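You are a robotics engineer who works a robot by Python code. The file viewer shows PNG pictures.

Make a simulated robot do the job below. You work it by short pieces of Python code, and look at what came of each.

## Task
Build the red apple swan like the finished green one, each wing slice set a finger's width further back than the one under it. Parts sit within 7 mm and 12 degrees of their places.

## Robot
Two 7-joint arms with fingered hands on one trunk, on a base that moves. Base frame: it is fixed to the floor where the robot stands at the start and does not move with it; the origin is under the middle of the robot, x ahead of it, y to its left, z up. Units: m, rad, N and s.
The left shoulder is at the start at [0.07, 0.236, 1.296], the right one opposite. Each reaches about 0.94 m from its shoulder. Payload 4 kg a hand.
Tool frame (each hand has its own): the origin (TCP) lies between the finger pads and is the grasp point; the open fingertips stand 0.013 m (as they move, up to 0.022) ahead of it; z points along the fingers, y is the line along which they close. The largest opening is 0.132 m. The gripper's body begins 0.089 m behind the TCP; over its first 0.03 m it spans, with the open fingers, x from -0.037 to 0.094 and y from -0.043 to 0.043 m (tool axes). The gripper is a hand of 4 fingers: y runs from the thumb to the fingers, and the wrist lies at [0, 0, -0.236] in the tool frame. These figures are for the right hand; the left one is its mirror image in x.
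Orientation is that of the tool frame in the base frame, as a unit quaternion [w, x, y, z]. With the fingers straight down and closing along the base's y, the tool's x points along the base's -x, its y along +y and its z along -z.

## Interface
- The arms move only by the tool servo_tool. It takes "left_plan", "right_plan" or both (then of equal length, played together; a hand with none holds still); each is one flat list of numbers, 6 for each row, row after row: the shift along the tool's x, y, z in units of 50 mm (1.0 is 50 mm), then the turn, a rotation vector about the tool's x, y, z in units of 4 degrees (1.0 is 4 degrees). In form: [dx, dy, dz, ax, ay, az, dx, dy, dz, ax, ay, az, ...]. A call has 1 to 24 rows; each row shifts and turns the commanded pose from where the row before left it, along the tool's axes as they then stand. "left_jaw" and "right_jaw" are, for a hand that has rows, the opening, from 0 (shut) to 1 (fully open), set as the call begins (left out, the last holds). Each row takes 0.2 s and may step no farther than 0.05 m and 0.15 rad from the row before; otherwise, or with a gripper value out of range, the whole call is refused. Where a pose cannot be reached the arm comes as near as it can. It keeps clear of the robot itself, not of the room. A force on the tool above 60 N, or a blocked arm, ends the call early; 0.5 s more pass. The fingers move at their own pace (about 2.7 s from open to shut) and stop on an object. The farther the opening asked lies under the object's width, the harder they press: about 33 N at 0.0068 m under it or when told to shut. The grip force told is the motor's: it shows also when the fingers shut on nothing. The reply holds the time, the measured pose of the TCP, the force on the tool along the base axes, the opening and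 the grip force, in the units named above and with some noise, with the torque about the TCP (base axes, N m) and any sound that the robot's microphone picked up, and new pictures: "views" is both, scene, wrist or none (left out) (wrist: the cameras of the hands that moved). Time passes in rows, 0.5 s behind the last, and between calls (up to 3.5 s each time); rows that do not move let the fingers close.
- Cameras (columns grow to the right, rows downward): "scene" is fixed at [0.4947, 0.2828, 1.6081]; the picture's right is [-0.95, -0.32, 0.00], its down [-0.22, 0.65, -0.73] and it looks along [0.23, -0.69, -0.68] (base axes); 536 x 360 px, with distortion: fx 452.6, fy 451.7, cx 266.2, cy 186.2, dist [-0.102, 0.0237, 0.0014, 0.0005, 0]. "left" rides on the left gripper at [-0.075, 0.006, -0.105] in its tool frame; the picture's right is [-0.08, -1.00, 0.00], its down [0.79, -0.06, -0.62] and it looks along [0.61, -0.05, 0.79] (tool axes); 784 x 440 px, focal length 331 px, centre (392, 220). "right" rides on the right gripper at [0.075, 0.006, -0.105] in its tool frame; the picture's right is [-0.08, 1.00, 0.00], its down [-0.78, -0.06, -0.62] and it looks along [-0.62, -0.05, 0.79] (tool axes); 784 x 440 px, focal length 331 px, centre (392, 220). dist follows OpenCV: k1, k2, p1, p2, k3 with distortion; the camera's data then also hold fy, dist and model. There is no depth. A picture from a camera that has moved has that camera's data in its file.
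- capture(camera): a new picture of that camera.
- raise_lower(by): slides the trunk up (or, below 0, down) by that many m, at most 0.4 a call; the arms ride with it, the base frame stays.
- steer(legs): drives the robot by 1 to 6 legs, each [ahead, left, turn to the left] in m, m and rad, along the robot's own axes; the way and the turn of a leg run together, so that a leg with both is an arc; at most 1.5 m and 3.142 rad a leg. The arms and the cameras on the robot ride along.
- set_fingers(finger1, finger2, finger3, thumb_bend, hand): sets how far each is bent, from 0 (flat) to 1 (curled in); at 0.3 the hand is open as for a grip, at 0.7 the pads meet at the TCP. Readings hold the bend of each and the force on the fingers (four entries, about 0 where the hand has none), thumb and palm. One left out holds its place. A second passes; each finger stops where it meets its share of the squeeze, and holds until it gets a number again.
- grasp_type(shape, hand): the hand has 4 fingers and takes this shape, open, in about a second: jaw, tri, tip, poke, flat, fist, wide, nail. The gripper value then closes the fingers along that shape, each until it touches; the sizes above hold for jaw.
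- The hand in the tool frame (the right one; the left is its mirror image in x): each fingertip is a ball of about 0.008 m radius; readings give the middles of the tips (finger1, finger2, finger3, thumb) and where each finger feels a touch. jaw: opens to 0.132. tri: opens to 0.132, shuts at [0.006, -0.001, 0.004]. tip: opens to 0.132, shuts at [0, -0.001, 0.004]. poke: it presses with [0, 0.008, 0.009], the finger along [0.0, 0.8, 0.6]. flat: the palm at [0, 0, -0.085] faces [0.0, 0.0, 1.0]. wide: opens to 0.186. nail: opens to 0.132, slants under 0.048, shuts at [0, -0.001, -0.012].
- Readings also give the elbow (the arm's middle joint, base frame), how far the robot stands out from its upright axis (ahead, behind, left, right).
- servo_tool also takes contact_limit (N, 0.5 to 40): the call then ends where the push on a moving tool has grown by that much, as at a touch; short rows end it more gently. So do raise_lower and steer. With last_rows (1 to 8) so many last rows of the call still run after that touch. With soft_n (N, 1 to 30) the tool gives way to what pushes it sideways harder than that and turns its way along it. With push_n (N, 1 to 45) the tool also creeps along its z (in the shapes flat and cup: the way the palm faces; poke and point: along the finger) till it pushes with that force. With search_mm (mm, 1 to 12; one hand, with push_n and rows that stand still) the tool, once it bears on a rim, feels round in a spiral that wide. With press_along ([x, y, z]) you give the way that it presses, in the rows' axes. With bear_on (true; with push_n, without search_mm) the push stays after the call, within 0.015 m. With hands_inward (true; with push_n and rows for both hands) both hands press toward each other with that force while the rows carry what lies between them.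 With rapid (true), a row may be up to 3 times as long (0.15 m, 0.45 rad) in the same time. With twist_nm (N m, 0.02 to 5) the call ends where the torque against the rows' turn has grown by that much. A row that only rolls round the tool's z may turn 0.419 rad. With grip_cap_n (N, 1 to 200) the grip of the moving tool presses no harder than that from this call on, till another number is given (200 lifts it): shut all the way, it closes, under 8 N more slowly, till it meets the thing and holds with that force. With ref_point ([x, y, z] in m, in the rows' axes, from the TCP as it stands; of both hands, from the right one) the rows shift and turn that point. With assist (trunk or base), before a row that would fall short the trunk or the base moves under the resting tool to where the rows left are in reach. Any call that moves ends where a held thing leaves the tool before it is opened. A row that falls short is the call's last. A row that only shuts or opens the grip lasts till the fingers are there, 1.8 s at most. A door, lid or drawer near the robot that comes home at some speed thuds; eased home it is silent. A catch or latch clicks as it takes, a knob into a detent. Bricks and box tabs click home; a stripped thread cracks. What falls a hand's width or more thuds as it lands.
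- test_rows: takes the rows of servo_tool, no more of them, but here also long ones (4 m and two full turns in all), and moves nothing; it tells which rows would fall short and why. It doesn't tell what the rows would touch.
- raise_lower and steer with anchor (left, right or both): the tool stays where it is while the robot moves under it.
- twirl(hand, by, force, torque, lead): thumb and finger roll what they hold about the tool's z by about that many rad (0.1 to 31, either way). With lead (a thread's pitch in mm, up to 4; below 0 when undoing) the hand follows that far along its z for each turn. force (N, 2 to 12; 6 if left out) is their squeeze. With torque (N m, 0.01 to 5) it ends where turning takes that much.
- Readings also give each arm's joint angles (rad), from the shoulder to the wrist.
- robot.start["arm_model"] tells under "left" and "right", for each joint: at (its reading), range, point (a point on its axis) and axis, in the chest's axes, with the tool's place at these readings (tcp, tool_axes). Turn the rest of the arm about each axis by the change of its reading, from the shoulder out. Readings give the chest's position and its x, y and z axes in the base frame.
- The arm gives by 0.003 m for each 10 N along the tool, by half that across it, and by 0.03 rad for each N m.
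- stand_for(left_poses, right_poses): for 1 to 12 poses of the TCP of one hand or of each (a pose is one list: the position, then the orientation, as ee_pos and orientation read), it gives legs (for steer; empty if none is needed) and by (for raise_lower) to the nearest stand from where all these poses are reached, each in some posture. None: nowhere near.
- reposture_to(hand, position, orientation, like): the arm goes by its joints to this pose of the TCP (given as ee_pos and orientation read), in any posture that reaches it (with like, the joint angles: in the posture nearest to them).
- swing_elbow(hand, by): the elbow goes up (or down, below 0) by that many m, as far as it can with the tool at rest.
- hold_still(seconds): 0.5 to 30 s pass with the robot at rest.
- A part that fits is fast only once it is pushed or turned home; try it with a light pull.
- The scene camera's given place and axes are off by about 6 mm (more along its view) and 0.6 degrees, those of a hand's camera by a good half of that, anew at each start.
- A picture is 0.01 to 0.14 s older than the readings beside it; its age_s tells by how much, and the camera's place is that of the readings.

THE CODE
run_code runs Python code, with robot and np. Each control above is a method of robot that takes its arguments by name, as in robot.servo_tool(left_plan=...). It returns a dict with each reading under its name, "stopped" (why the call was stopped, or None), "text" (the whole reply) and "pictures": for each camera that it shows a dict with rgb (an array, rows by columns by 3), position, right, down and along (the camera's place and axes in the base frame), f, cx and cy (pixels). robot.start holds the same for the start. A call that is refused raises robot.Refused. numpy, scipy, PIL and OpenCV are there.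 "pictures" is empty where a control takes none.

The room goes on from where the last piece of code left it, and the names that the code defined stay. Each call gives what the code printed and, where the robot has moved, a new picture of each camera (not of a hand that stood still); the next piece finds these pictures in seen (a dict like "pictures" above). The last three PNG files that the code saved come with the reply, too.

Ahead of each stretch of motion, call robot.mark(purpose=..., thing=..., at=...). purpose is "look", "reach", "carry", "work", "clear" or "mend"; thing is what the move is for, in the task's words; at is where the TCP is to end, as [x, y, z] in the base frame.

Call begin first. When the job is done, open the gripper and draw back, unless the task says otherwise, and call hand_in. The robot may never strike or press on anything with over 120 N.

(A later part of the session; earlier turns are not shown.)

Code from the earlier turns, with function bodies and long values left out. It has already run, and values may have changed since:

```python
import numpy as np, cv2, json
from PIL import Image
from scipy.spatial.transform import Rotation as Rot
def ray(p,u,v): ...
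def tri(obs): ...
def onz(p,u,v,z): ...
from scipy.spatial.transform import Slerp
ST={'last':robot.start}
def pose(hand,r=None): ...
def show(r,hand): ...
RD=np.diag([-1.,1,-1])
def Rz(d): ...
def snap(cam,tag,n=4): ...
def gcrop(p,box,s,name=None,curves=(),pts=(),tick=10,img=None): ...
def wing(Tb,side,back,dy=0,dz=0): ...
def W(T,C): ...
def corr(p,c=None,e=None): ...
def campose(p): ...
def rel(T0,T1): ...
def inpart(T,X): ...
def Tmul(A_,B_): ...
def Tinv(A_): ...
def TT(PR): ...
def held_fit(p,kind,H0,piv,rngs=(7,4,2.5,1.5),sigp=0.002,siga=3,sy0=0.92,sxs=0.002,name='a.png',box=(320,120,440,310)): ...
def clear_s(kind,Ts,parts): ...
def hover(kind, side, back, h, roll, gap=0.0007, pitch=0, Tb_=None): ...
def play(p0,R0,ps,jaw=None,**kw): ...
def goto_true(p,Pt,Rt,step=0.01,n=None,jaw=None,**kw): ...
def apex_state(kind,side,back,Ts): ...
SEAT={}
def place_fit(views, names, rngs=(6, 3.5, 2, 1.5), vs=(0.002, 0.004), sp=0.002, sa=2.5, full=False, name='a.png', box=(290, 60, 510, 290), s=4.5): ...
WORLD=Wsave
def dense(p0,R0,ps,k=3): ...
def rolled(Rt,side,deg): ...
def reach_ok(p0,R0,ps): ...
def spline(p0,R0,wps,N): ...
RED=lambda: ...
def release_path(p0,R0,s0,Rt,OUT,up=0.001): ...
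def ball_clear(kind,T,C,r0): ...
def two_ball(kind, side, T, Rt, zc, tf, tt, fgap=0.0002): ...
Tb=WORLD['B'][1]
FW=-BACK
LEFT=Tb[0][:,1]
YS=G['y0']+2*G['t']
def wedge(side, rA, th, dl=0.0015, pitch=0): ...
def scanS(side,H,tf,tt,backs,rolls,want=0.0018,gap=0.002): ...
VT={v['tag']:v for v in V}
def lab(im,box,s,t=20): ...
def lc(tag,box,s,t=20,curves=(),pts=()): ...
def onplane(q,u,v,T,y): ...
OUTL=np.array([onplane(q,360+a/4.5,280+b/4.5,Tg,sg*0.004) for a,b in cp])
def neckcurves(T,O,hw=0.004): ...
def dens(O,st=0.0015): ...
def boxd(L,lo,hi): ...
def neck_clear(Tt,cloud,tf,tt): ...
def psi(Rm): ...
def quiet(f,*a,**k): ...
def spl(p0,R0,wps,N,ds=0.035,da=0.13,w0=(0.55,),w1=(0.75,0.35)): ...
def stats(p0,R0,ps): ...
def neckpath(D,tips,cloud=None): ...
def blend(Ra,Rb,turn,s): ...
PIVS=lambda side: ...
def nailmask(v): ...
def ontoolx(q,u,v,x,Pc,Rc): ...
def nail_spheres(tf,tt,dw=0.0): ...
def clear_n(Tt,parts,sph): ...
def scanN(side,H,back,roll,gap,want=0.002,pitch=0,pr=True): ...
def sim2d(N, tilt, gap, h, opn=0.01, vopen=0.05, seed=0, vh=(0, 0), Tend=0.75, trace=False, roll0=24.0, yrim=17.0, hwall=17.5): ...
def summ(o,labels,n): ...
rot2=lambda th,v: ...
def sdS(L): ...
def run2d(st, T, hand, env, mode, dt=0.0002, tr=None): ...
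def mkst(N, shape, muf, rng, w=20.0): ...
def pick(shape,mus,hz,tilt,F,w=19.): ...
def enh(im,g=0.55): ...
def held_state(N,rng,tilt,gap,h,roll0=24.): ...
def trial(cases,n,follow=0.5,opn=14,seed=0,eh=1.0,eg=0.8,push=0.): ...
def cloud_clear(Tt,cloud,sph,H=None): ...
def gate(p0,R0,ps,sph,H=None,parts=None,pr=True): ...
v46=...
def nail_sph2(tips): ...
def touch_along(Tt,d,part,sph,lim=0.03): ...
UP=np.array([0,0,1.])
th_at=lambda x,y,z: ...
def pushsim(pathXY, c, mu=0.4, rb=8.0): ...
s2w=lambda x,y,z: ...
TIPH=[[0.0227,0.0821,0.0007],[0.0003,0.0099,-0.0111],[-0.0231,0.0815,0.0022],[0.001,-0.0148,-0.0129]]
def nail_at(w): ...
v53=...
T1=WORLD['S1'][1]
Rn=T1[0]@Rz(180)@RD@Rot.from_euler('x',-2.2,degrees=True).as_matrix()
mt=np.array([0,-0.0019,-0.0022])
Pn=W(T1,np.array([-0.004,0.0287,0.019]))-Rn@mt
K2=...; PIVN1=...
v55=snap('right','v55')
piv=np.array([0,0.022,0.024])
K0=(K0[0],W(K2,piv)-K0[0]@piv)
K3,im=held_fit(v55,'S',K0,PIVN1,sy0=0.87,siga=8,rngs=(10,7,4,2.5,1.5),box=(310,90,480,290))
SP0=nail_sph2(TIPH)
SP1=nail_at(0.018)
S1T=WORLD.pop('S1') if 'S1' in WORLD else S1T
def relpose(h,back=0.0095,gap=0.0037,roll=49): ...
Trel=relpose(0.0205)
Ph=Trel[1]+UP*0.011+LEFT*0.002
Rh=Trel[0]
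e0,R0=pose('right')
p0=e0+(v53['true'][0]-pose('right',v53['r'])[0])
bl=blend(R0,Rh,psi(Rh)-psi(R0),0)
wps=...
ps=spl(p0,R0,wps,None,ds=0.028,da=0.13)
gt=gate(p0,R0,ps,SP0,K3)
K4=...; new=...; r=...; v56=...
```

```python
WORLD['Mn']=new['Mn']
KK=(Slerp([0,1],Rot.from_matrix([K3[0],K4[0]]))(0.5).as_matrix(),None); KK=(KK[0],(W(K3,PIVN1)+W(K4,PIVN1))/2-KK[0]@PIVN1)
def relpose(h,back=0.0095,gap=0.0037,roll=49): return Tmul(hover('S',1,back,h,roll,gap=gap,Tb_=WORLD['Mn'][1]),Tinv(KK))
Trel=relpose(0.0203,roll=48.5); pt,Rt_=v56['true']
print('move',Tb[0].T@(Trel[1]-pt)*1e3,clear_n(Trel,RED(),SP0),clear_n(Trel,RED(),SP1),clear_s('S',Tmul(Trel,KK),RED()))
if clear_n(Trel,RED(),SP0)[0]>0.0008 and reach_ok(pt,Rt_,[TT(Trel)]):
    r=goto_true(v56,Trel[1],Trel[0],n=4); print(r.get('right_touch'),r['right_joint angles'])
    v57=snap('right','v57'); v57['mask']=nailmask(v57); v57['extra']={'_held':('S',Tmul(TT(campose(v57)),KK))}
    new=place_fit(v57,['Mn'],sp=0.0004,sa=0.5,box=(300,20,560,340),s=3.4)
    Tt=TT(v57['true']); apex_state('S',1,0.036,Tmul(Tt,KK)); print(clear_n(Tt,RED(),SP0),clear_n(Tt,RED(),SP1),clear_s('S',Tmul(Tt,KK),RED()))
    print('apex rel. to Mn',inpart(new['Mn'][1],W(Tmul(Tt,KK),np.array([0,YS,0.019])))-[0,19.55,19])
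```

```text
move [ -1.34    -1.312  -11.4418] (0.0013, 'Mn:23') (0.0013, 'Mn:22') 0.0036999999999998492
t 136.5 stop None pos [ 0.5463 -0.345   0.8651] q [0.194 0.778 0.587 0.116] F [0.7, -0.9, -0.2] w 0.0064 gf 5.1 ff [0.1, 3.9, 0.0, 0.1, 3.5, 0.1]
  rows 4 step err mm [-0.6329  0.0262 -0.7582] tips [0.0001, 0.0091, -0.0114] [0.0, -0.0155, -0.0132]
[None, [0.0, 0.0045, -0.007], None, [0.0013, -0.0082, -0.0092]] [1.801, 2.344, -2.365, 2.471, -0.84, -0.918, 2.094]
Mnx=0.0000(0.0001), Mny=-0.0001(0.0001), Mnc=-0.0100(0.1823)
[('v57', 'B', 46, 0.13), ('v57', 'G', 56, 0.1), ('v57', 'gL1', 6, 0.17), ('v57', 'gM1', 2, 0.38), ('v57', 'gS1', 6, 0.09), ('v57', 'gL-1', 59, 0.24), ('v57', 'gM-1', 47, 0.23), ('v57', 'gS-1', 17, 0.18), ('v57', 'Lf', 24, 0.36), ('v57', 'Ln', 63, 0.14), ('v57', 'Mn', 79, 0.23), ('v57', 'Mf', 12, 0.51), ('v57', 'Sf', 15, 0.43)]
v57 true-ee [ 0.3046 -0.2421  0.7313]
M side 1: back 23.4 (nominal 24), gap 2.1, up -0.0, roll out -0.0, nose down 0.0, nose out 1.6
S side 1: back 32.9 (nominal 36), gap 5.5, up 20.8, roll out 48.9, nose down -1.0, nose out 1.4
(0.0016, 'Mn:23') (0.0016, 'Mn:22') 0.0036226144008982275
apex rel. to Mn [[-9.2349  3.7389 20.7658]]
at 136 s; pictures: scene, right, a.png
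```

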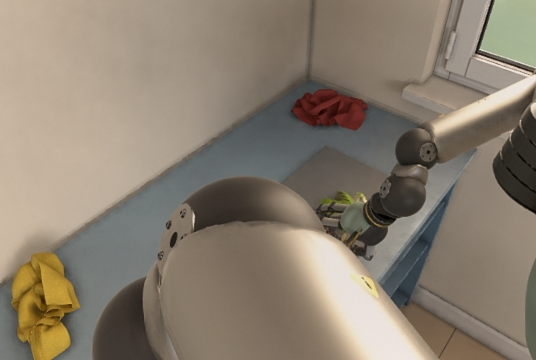

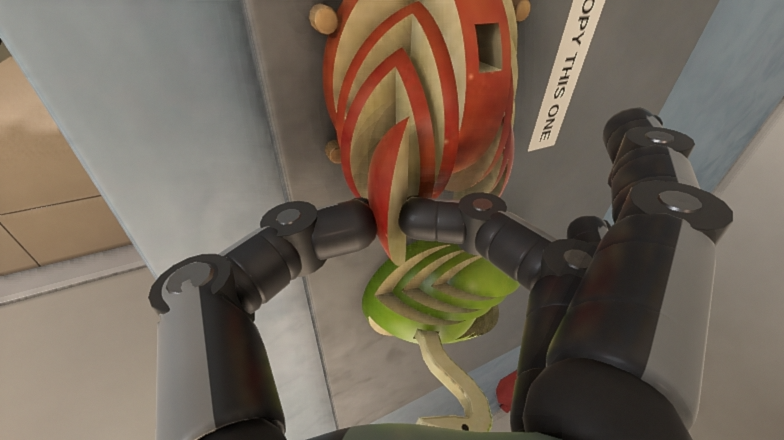

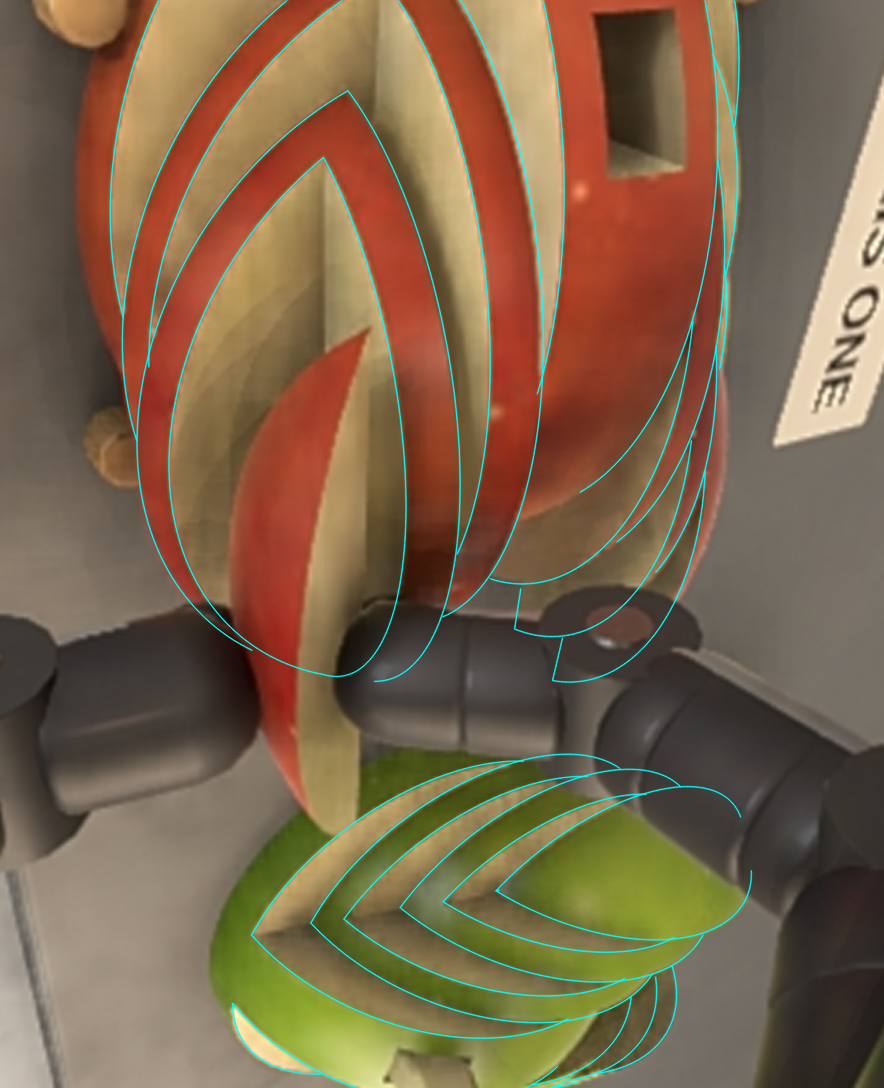

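```python
pt,Rt_=v57['true']
r=play(pt,Rt_,[(pt-UP*0.0007,Rt_)]*3,jaw=0.020/0.132); print(r['right_fingertips'],r.get('right_touch'))
v58=snap('right','v58'); v58['mask']=nailmask(v58)
gcrop(v58,(290,20,550,300),4,'b.png')
WORLD['Sn']=('S',wing(WORLD['Mn'][1],1,0.012,0.003))
new=place_fit(v58,['Sn','Mn'],rngs=(12,9,6,3.5,2,1.5),sp=0.002,sa=3,box=(290,20,550,300),s=4)
```

```text
t 138.2 stop None pos [ 0.5473 -0.3451  0.8639] q [0.194 0.778 0.587 0.116] F [-0.7, 0.8, 0.3] w 0.0194 gf 0.1 ff [0.0, 0.4, 0.0, 0.0, 0.0, 0.1]
  err mm [ 0.6954  0.1421 -1.2313] deg [-0.2023  0.0221  0.1475] bend [0.02, 0.7, 0.02, 0.53] tips [0.0006, 0.0179, -0.0098] [-0.0003, -0.0202, -0.0136]
[[0.0229, 0.1021, -0.0123], [0.0006, 0.0179, -0.0098], [-0.0232, 0.1012, -0.0111], [-0.0003, -0.0202, -0.0136]] None
Snx=0.0013(0.0001), Sny=0.0018(0.0001), Snc=0.9408(0.2056), Mnx=0.0005(0.0001), Mny=-0.0025(0.0001), Mnc=-1.1120(0.2769)
[('v58', 'B', 45, 0.19), ('v58', 'G', 61, 0.1), ('v58', 'gL1', 6, 0.09), ('v58', 'gM1', 4, 0.34), ('v58', 'gS1', 7, 0.07), ('v58', 'gL-1', 63, 0.19), ('v58', 'gM-1', 52, 0.23), ('v58', 'gS-1', 19, 0.17), ('v58', 'Lf', 25, 0.34), ('v58', 'Ln', 60, 0.18), ('v58', 'Mn', 63, 0.28), ('v58', 'Mf', 9, 0.36), ('v58', 'Sf', 15, 0.27), ('v58', 'Sn', 46, 0.12)]
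v58 true-ee [-0.8376 -0.5844  0.7654]
S side 1: back 34.4 (nominal 36), gap 6.6, up -0.0, roll out -0.0, nose down 0.0, nose out 2.5
M side 1: back 23.1 (nominal 24), gap -0.3, up -0.0, roll out -0.0, nose down 0.0, nose out 0.5
at 138 s; pictures: scene, right, b.png, a.png
```

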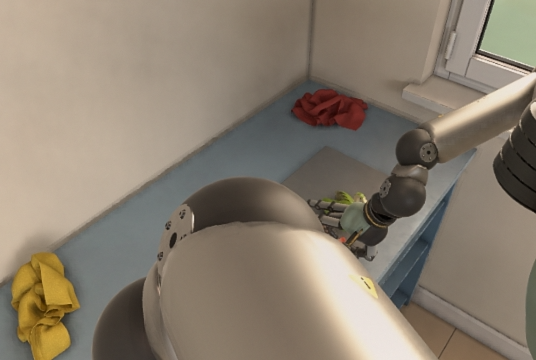

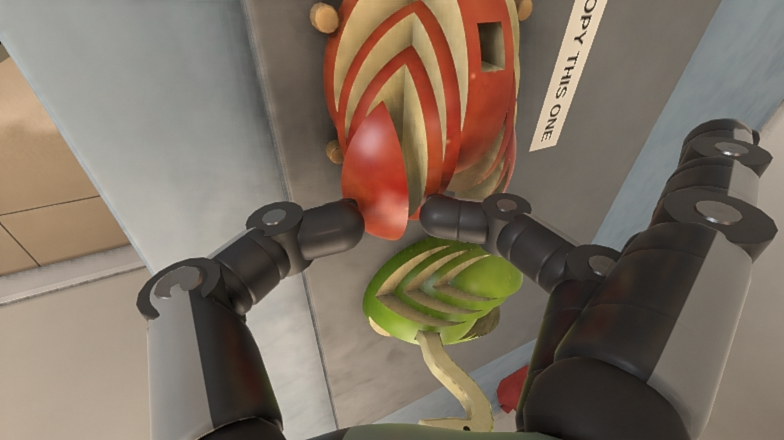

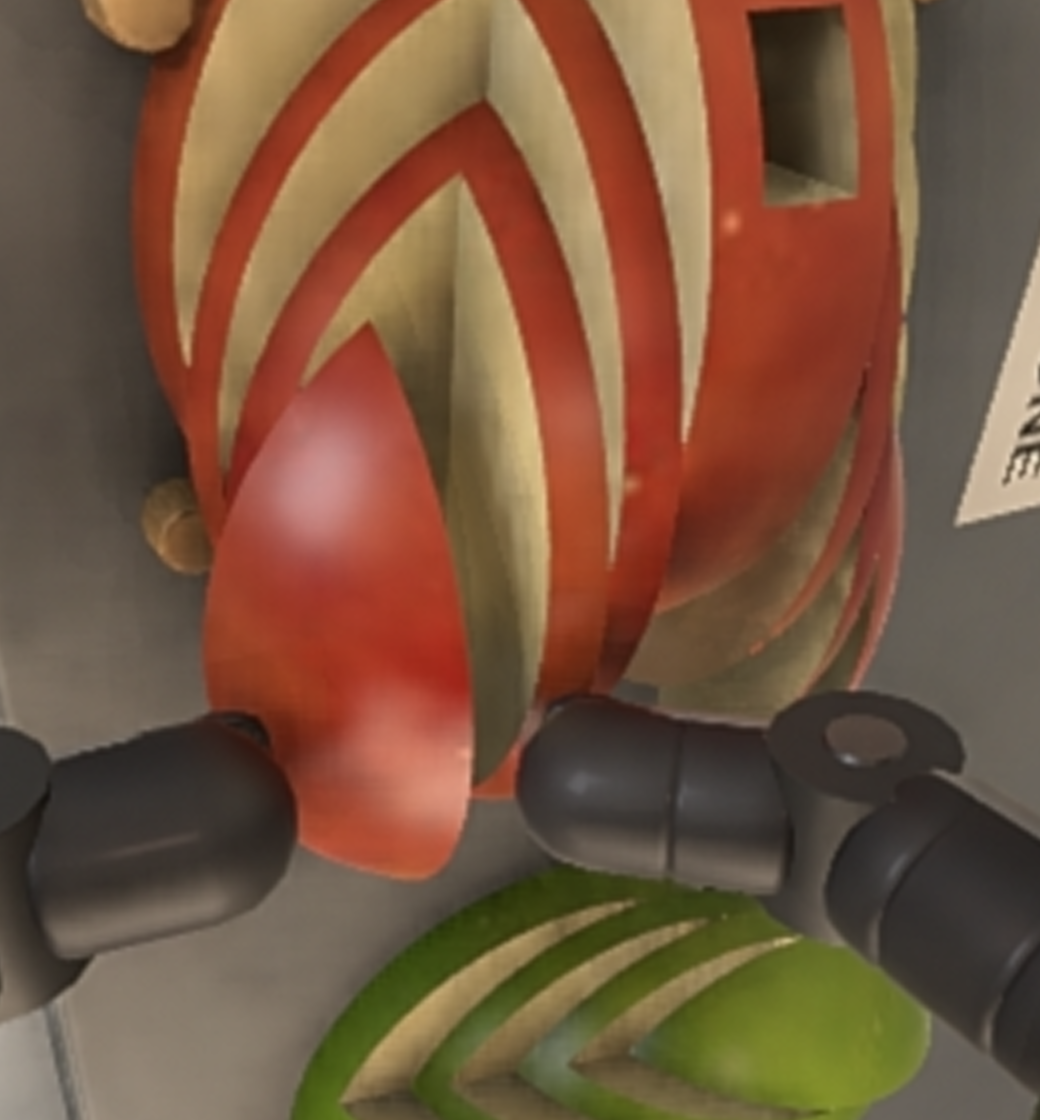

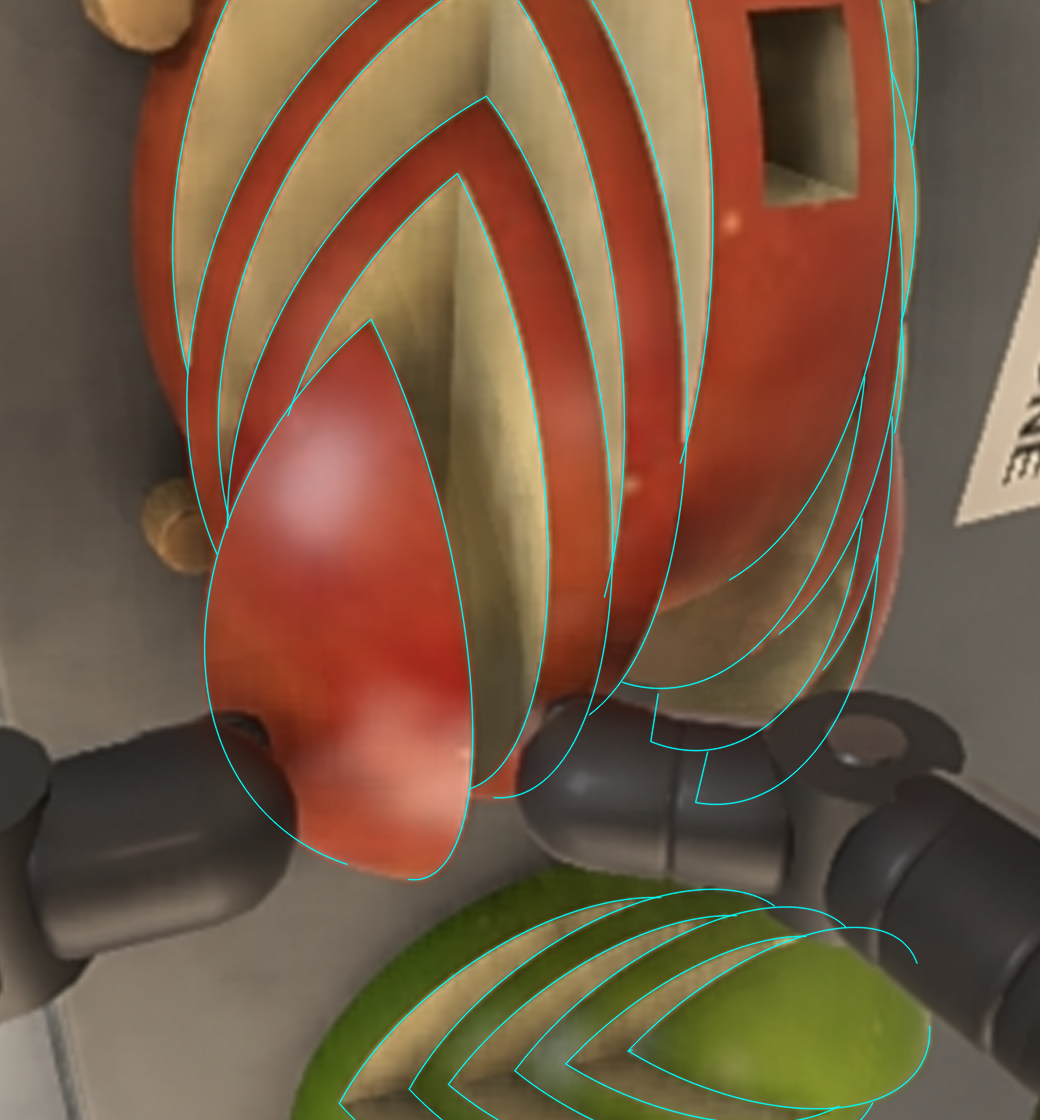

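```python
WORLD.update(new); tips=ST['last']['right_fingertips']; SPO=nail_sph2([tips[0],[0,0.0183,-0.0106],tips[2],[0,-0.0202,-0.013]]); tt_=np.array([0,-0.0202,-0.013])
pt,Rt_=v58['true']; oth={k:v for k,v in WORLD.items() if k!='Sn'}; INW=-LEFT
print('thumb in slice',inpart(WORLD['Sn'][1],W((Rt_,pt),tt_)),clear_n((Rt_,pt),oth,SPO))
Sin=('S',wing(Tb,1,0.0347,0.0003))
for up,fw in ((0.0015,0.002),(0.002,0.003),(0.0025,0.004)):
    P1=pt+UP*up+FW*fw; a=touch_along((Rt_,P1),INW,WORLD['Sn'],SPO); b=touch_along((Rt_,P1),INW,Sin,SPO)
    print(up,fw,a,b,[clear_n((Rt_,P1+INW*s),oth,SPO) for s in np.linspace(0,b[0],6)])
```

```text
thumb in slice [[-3.0835 46.8624 34.4755]] (0.0007, 'Mn:22')
0.0015 0.002 (np.float64(0.005592423552348851), 44, array([-1.2, 31.2, 31. ])) (np.float64(0.011680166125246163), 41, array([-5.4, 31.1, 31.2])) [(0.0017, 'Mn:22'), (0.0008, 'Mn:22'), (-0.0, 'Mn:22'), (0.0011, 'Mn:22'), (0.001, 'Ln:22'), (0.0014, 'Ln:22')]
0.002 0.003 (np.float64(0.006054826205340568), 41, array([-4.2, 30.6, 31.7])) (np.float64(0.012186416183565843), 41, array([-4.4, 30.6, 31.7])) [(0.002, 'Mn:22'), (0.0012, 'Mn:22'), (0.0002, 'Mn:22'), (0.0015, 'Mn:22'), (0.001, 'Ln:22'), (0.0019, 'Ln:22')]
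0.0025 0.004 (np.float64(0.006457531249049818), 47, array([ 4.8, 30.4, 31.9])) (np.float64(0.012761780556978691), 41, array([-3.4, 30. , 32.2])) [(0.0024, 'Mn:22'), (0.0013, 'Mn:22'), (0.0005, 'Mn:22'), (0.0017, 'Ln:22'), (0.0011, 'Ln:22'), (0.0024, 'Ln:22')]
at 138 s; pictures: none, as the robot has not moved
```

```python
R3=rolled(Rt_,1,7); th0=W((Rt_,pt),tt_); hand_at=lambda th,R_:(th-R_@tt_,R_)
thA=th0+FW*0.003+UP*0.0003
a=touch_along((R3,thA-R3@tt_),INW,WORLD['Sn'],SPO); b=touch_along((R3,thA-R3@tt_),INW,Sin,SPO); print(a,b)
thE=thA+INW*(b[0]+0.0002)
ps=[hand_at(th0+UP*0.0008+FW*0.0008,rolled(Rt_,1,3.5)),hand_at(thA+INW*0.002,R3),hand_at(thA+INW*0.0062,R3),hand_at(thA+INW*(b[0]-0.0016),R3),hand_at(thE,R3)]
D=dense(pt,Rt_,ps); cl=[clear_n(TT(x),oth,SPO) for x in D]; print(cl)
gt=gate(pt,Rt_,ps,SPO,None,oth)
if gt['ok'] and min(c[0] for c in cl[3:])>0.0025:
    robot.mark(purpose='work',thing='last small red wing slice',at=[float(x) for x in ps[-1][0]])
    r=play(pt,Rt_,ps); print(r.get('right_touch'),r['right_joint angles'])
    v59=snap('right','v59'); v59['mask']=nailmask(v59); WORLD['Sn']=Sin
    new=place_fit(v59,['Sn','Mn','Ln'],rngs=(9,6,3.5,2,1.5),sp=0.002,sa=3,box=(270,0,550,300),s=3.8)
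```

```text
(np.float64(0.005019658495285003), 44, array([-0.2, 31.2, 31.1])) (np.float64(0.011297775712861795), 41, array([-4.4, 31. , 31.3]))
[(0.0016, 'Mn:22'), (0.0024, 'Mn:22'), (0.0032, 'Mn:22'), (0.0034, 'Mn:22'), (0.0035, 'Mn:22'), (0.0037, 'Mn:22'), (0.0033, 'Mn:22'), (0.0027, 'Mn:22'), (0.0025, 'Mn:22'), (0.0027, 'Mn:22'), (0.0033, 'Mn:22'), (0.0034, 'Ln:22'), (0.0033, 'Ln:22'), (0.0032, 'Ln:22'), (0.0033, 'Ln:22')]
rows 5 max 0.0042 0.061
green neck [  66.   63. 1000.] red neck [  90.   69. 1000.] hand-parts [(3.2, 'Mn:22'), (3.7, 'Mn:22'), (2.5, 'Mn:22'), (3.4, 'Ln:22'), (3.3, 'Ln:22')] min (0.0016, 'Mn:22') slice-parts [99] board 17.2 reach True
at 138 s; pictures: scene
```

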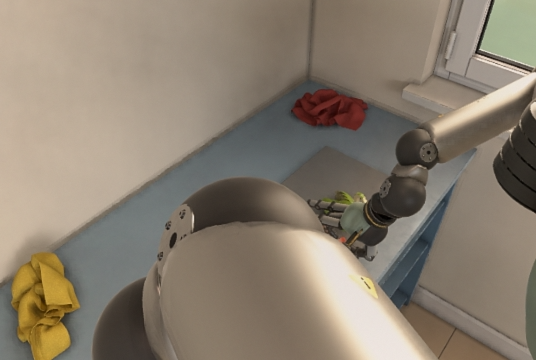

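```python
R3=rolled(Rt_,1,9); thA=th0+FW*0.003
a=touch_along((R3,thA-R3@tt_),INW,WORLD['Sn'],SPO); b=touch_along((R3,thA-R3@tt_),INW,Sin,SPO); print(a,b)
thE=thA+INW*(b[0]+0.0002)
ps=[hand_at(th0+UP*0.0006+FW*0.0008,rolled(Rt_,1,4.5)),hand_at(thA+INW*0.002,R3),hand_at(thA+INW*0.006,R3),hand_at(thA+INW*(b[0]-0.0016),R3),hand_at(thE,R3)]
D=dense(pt,Rt_,ps); cl=[clear_n(TT(x),oth,SPO) for x in D]
gt=gate(pt,Rt_,ps,SPO,None,oth)
if gt['ok'] and min(c[0] for c in cl[3:])>0.003:
    robot.mark(purpose='work',thing='last small red wing slice',at=[float(x) for x in ps[-1][0]])
    r=play(pt,Rt_,ps); print(r.get('right_touch'),r['right_joint angles'])
    v59=snap('right','v59'); v59['mask']=nailmask(v59); WORLD['Sn']=Sin
    new=place_fit(v59,['Sn','Mn','Ln'],rngs=(9,6,3.5,2,1.5),sp=0.002,sa=3,box=(270,0,550,300),s=3.8)
```

```text
(np.float64(0.004949446403060485), 44, array([-0.2, 31.2, 31.2])) (np.float64(0.011299778303887073), 41, array([-4.4, 30.8, 31.4]))
rows 5 max 0.004 0.079
green neck [  66.   63. 1000.] red neck [  90.   70. 1000.] hand-parts [(3.6, 'Mn:22'), (4.7, 'Mn:22'), (3.4, 'Mn:22'), (4.2, 'Ln:22'), (4.1, 'Ln:22')] min (0.0017, 'Mn:22') slice-parts [99] board 16.2 reach True
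t 143.0 stop None pos [ 0.56   -0.3449  0.8674] q [0.258 0.762 0.575 0.152] F [-1.4, -0.7, 0.6] w 0.0194 gf 0.1 ff [0.1, 0.0, 0.0, 0.0, 0.8, 0.0]
  err mm [ 1.5929  2.2409 -1.021 ] deg [-0.4207  0.4066  0.0992] bend [0.01, 0.7, 0.02, 0.54] tips [0.0006, 0.0179, -0.0098] [-0.0003, -0.0188, -0.0122]
[None, None, None, [0.0021, -0.0127, -0.0029]] [0.386, 1.819, -1.817, 2.475, 0.585, -1.031, 1.752]
Snx=0.0007(0.0002), Sny=-0.0015(0.0001), Snc=1.8357(0.2930), Mnx=0.0004(0.0001), Mny=-0.0004(0.0001), Mnc=0.9059(0.2481), Lnx=-0.0001(0.0001), Lny=-0.0004(0.0001), Lnc=1.5418(0.2314)
[('v59', 'B', 44, 0.17), ('v59', 'G', 65, 0.18), ('v59', 'gL1', 5, 0.29), ('v59', 'gM1', 5, 0.36), ('v59', 'gS1', 20, 0.19), ('v59', 'gL-1', 70, 0.21), ('v59', 'gM-1', 70, 0.2), ('v59', 'gS-1', 33, 0.21), ('v59', 'Lf', 20, 0.42), ('v59', 'Ln', 74, 0.19), ('v59', 'Mn', 74, 0.16), ('v59', 'Mf', 8, 1.24), ('v59', 'Sf', 13, 1.29), ('v59', 'Sn', 38, 0.08)]
v59 true-ee [-1.8113 -1.3753  1.0995]
S side 1: back 33.8 (nominal 36), gap -1.2, up -0.0, roll out -0.0, nose down 0.0, nose out 1.8
M side 1: back 22.5 (nominal 24), gap -0.7, up -0.0, roll out -0.0, nose down 0.0, nose out 1.4
L side 1: back 13.5 (nominal 12), gap -0.4, up 0.0, roll out -0.0, nose down 0.0, nose out 1.4
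at 143 s; pictures: scene, right, a.png
```

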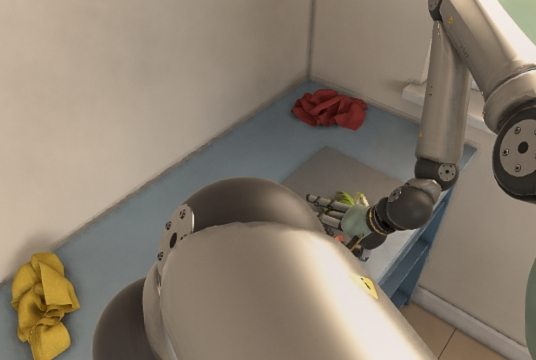

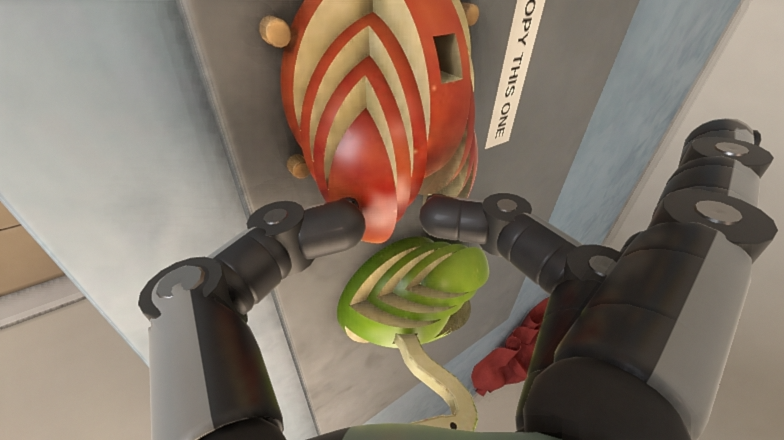

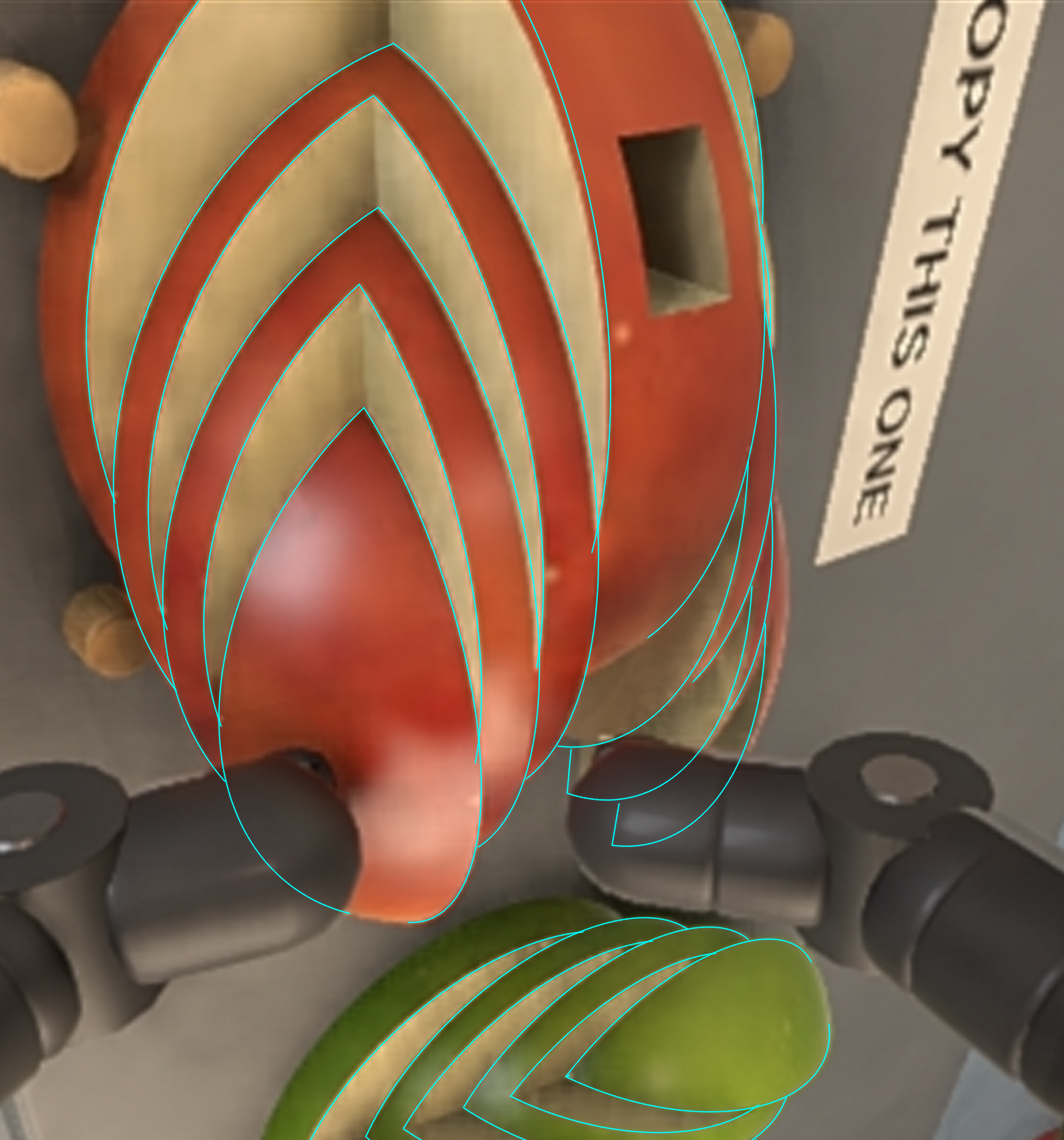

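```python
WORLD.update(new)
new=place_fit(v59,['B','Sn','Mn','Ln','Lf','Mf','Sf'],rngs=(4,2.5,1.5),sp=0.001,sa=1.5,name=None)
Tb0=Tb; WORLD.update(new); Tb=WORLD['B'][1]; FW=Tb[0][:,0]; BACK=-FW; LEFT=Tb[0][:,1]
print('relative to the body as it now lies'); [apex_state(*SEAT[k],WORLD[k][1]) for k in SEAT]
def on_sphere(q,u,v,T,R_=0.0433):
    o,d=ray(q,u,v); o=(o-T[1])@T[0]; d=d@T[0]; b=o@d; return (o+d*(-b-np.sqrt(b*b-o@o+R_*R_)))*1e3
Image.fromarray(np.hstack([enh(lc(v57,(462,10,516,84),12,10),0.8),enh(lc(v59,(420,20,474,94),12,10),0.8)])).save('a.png')
Image.fromarray(np.hstack([enh(lc(v46,(400,305,510,440),6,10),0.8),enh(lc('v33',(365,305,475,440),6,10),0.8)])).save('b.png')
lA=snap('left','lC',10); Image.fromarray(enh(lc(lA,(640,145,720,205),14,10),0.8)).save('c.png')
```

```text
Bx=-0.0003(0.0002), By=-0.0001(0.0003), Bc=1.3489(0.3374), Snx=-0.0002(0.0002), Sny=-0.0001(0.0002), Snc=0.0468(0.3067), Mnx=-0.0002(0.0002), Mny=-0.0001(0.0002), Mnc=-0.0278(0.2633), Lnx=-0.0001(0.0002), Lny=-0.0001(0.0002), Lnc=-0.1244(0.2412), Lfx=-0.0005(0.0004), Lfy=0.0005(0.0003), Lfc=1.6426(0.7952), Mfx=0.0004(0.0008), Mfy=0.0009(0.0003), Mfc=0.4550(1.2200), Sfx=0.0003(0.0008), Sfy=0.0012(0.0003), Sfc=0.2996(1.3750)
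[('v59', 'B', 50, 0.12), ('v59', 'G', 64, 0.15), ('v59', 'gL1', 5, 0.24), ('v59', 'gM1', 5, 0.47), ('v59', 'gS1', 20, 0.13), ('v59', 'gL-1', 70, 0.16), ('v59', 'gM-1', 70, 0.23), ('v59', 'gS-1', 33, 0.23), ('v59', 'Lf', 24, 0.22), ('v59', 'Ln', 60, 0.08), ('v59', 'Mn', 74, 0.16), ('v59', 'Mf', 9, 0.19), ('v59', 'Sf', 12, 0.33), ('v59', 'Sn', 37, 0.09)]
v59 true-ee [-1.827  -1.6078  1.182 ]
B moved (array([-0.2918, -0.0603,  0.    ]), array([0.    , 0.    , 1.3489]))
S side 1: back 34.1 (nominal 36), gap -1.3, up -0.0, roll out -0.0, nose down 0.0, nose out 1.9
M side 1: back 22.8 (nominal 24), gap -0.8, up -0.0, roll out -0.0, nose down 0.0, nose out 1.4
L side 1: back 13.6 (nominal 12), gap -0.6, up 0.0, roll out -0.0, nose down 0.0, nose out 1.3
L side -1: back 12.1 (nominal 12), gap 1.2, up 0.0, roll out -0.0, nose down -0.0, nose out -0.4
M side -1: back 25.7 (nominal 24), gap 1.7, up -0.0, roll out -0.0, nose down -0.0, nose out -0.9
S side -1: back 38.8 (nominal 36), gap 3.7, up -0.0, roll out -0.0, nose down -0.0, nose out 2.2
relative to the body as it now lies
L side -1: back 12.0 (nominal 12), gap 0.8, up 0.0, roll out -0.0, nose down -0.0, nose out 1.0
L side 1: back 13.1 (nominal 12), gap -0.2, up 0.0, roll out -0.0, nose down 0.0, nose out -0.0
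M side 1: back 22.2 (nominal 24), gap -0.2, up -0.0, roll out -0.0, nose down 0.0, nose out 0.0
M side -1: back 25.8 (nominal 24), gap 1.1, up -0.0, roll out -0.0, nose down -0.0, nose out 0.5
S side -1: back 39.0 (nominal 36), gap 2.7, up -0.0, roll out -0.0, nose down -0.0, nose out 3.5
S side 1: back 33.3 (nominal 36), gap -0.5, up -0.0, roll out -0.0, nose down 0.0, nose out 0.5
at 143 s; pictures: a.png, b.png, c.png
```

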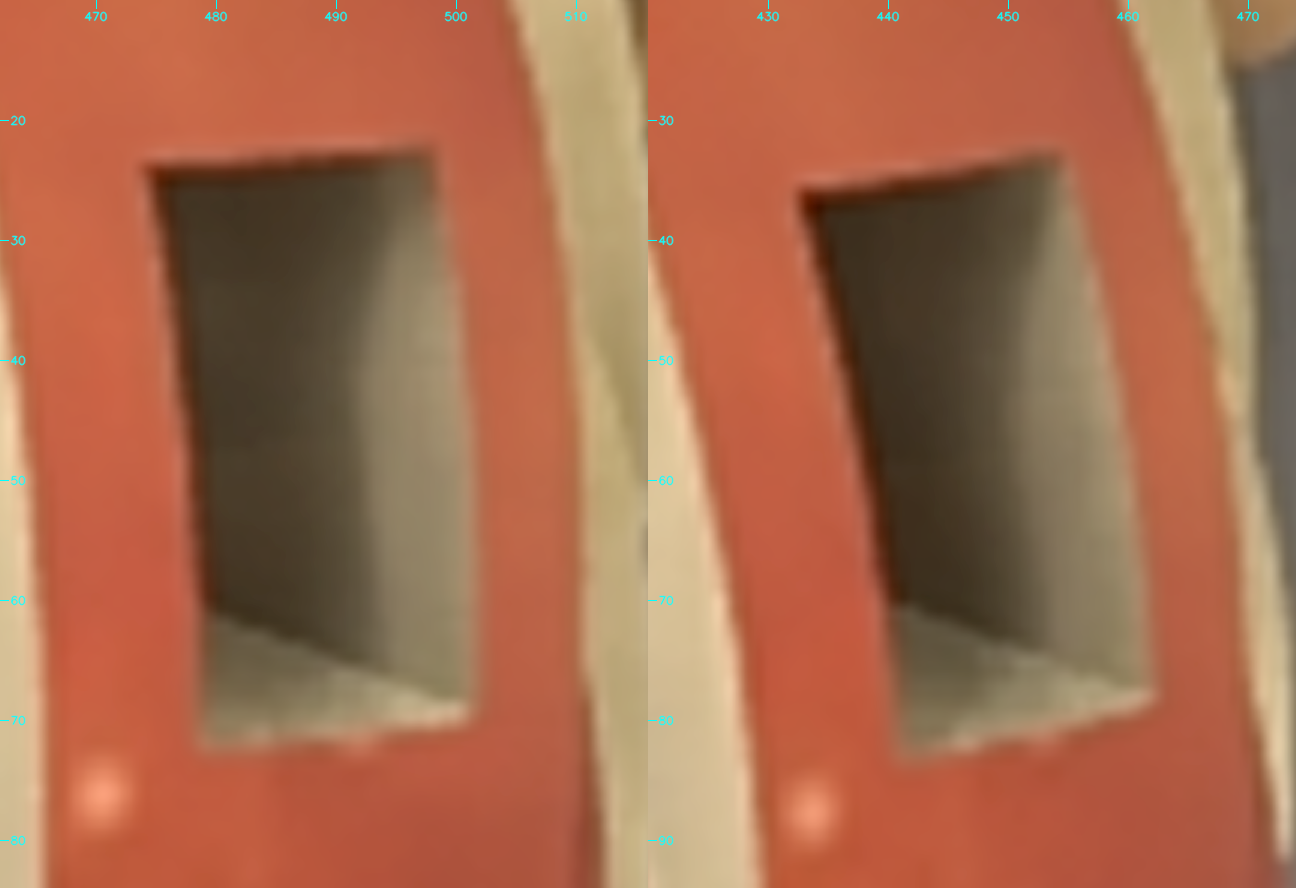

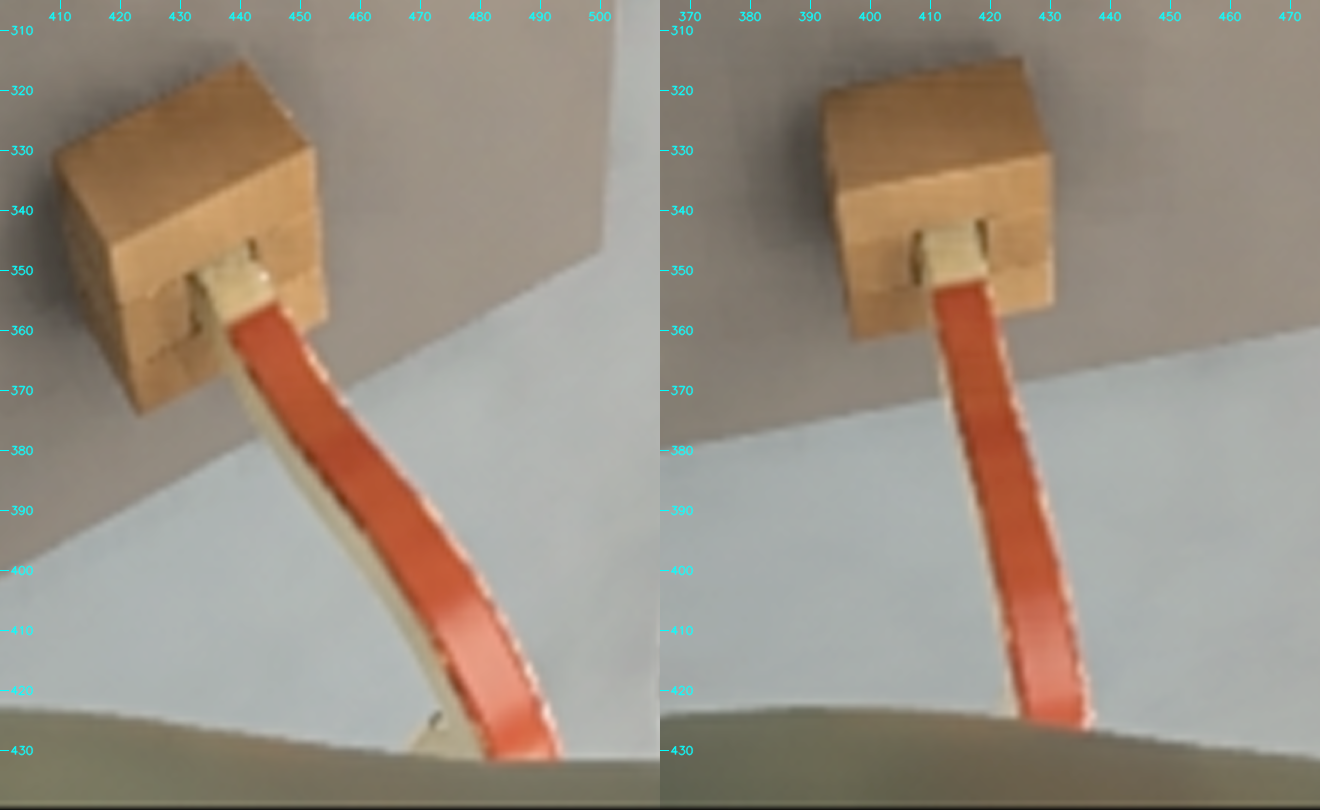

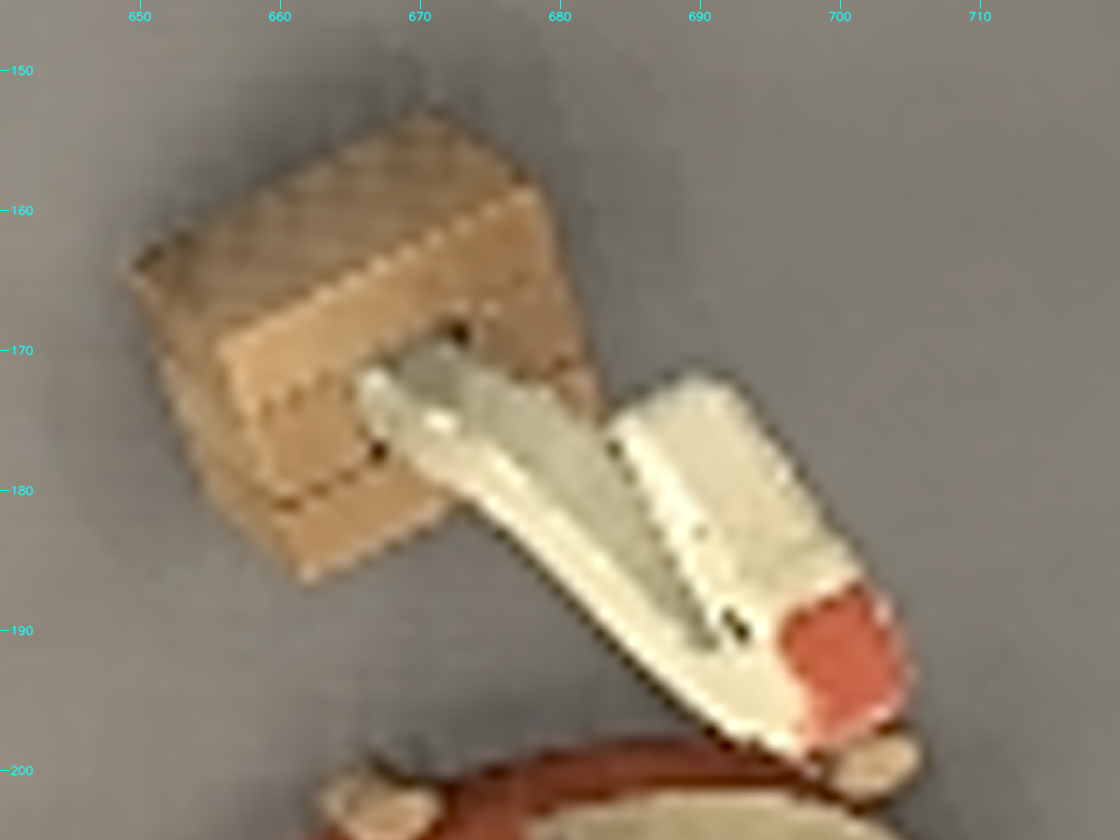

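```python
SK57=np.array([on_sphere(v57['q'],462+a/12,10+b/12,Tb0) for a,b in ((146,166),(437,147),(478,718),(201,749))]); print(SK57.round(1))
SK59=np.array([on_sphere(v59['q'],420+(a-648)/12,20+b/12,Tb) for a,b in ((797,192),(1061,150),(1158,702),(898,762))]); print(SK59.round(1))
qa=v46['q']; qb=VT['v33']['q']; A=lambda a,b:(qa,400+a/6,305+b/6); B_=lambda a,b:(qb,365+(a-660)/6,305+b/6)
prs=[((113,245),(836,190)),((313,148),(1052,153)),((328,320),(1053,303)),((140,415),(852,341)),((55,155),(822,93)),((243,62),(1020,58)),((187,272),(912,230)),((252,238),(988,217)),((192,338),(915,288))]
for a,b in prs: X,e=tri([A(*a),B_(*b)]); print(X.round(4),e)
for zt_ in (0.851,0.853):
    Hh=np.array([(onz(*A(*a),zt_)+onz(*B_(*b),zt_))/2 for a,b in prs[:4]+prs[6:]]); print(zt_,Hh.round(4).tolist())
print('bottom',[((onz(*A(*a),0.833)+onz(*B_(*b),0.833))/2).round(4) for a,b in prs[4:6]])
q=corr(lA); print('left',[onz(q,640+a/14,145+b/14,0.852).round(4) for a,b in ((220,347),(533,185),(305,583))])
```

```text
[[24.1  4.6 35.7]
 [24.1 -4.7 35.7]
 [11.5 -4.7 41.5]
 [11.6  4.5 41.5]]
[[24.2  4.5 35.6]
 [24.3 -4.5 35.5]
 [11.7 -4.8 41.4]
 [11.8  4.6 41.4]]
[ 0.6447 -0.2393  0.8484] [0.0, 0.0]
[ 0.6195 -0.223   0.845 ] [0.0001, 0.0001]
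[ 0.6331 -0.1874  0.8448] [0.0003, 0.0003]
[ 0.6589 -0.203   0.8473] [0.0, 0.0]
[ 0.646  -0.2338  0.8298] [0.0001, 0.0001]
[ 0.6203 -0.2225  0.8289] [0.0, 0.0]
[ 0.6414 -0.2208  0.8462] [0.0001, 0.0001]
[ 0.6333 -0.2109  0.8424] [0.0, 0.0]
[ 0.6476 -0.2049  0.8446] [0.0, 0.0]
0.851 [[0.6436, -0.2433, 0.851], [0.6183, -0.2328, 0.851], [0.6313, -0.1989, 0.851], [0.6572, -0.2095, 0.851], [0.6397, -0.2287, 0.851], [0.6308, -0.2252, 0.851], [0.6451, -0.216, 0.851]]
0.853 [[0.6429, -0.2463, 0.853], [0.6179, -0.236, 0.853], [0.6307, -0.2026, 0.853], [0.6562, -0.2131, 0.853], [0.639, -0.232, 0.853], [0.6302, -0.2286, 0.853], [0.6443, -0.2195, 0.853]]
bottom [array([ 0.6449, -0.2382,  0.833 ]), array([ 0.6195, -0.2285,  0.833 ])]
left [array([ 0.6322, -0.1974,  0.852 ]), array([ 0.6583, -0.2069,  0.852 ]), array([ 0.6196, -0.2303,  0.852 ])]
at 143 s; pictures: none, as the robot has not moved
```

```python
def neckT(x): 
    Rm=Rz(x[3])@Rot.from_euler('xy',[x[4],x[5]],degrees=True).as_matrix(); return Rm,np.array([x[0],x[1],x[2]])-Rm@[0.0179,0,0.039]
x0=np.array([0.639,-0.217,0.846,69,0,0]); TN=neckT(x0); cv=neckcurves(TN,OUTL)
Image.fromarray(np.hstack([lc(v46,(400,305,510,440),5,10,curves=cv),lc('v9',(350,280,460,415),5,10,curves=cv)])).save('a.png')
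Image.fromarray(lc(lA,(640,145,720,205),14,10,curves=cv)).save('b.png')
Image.fromarray(lc('v6',(0,0,220,120),6,10,curves=cv)).save('c.png')
```

```text
at 143 s; pictures: a.png, b.png, c.png
```

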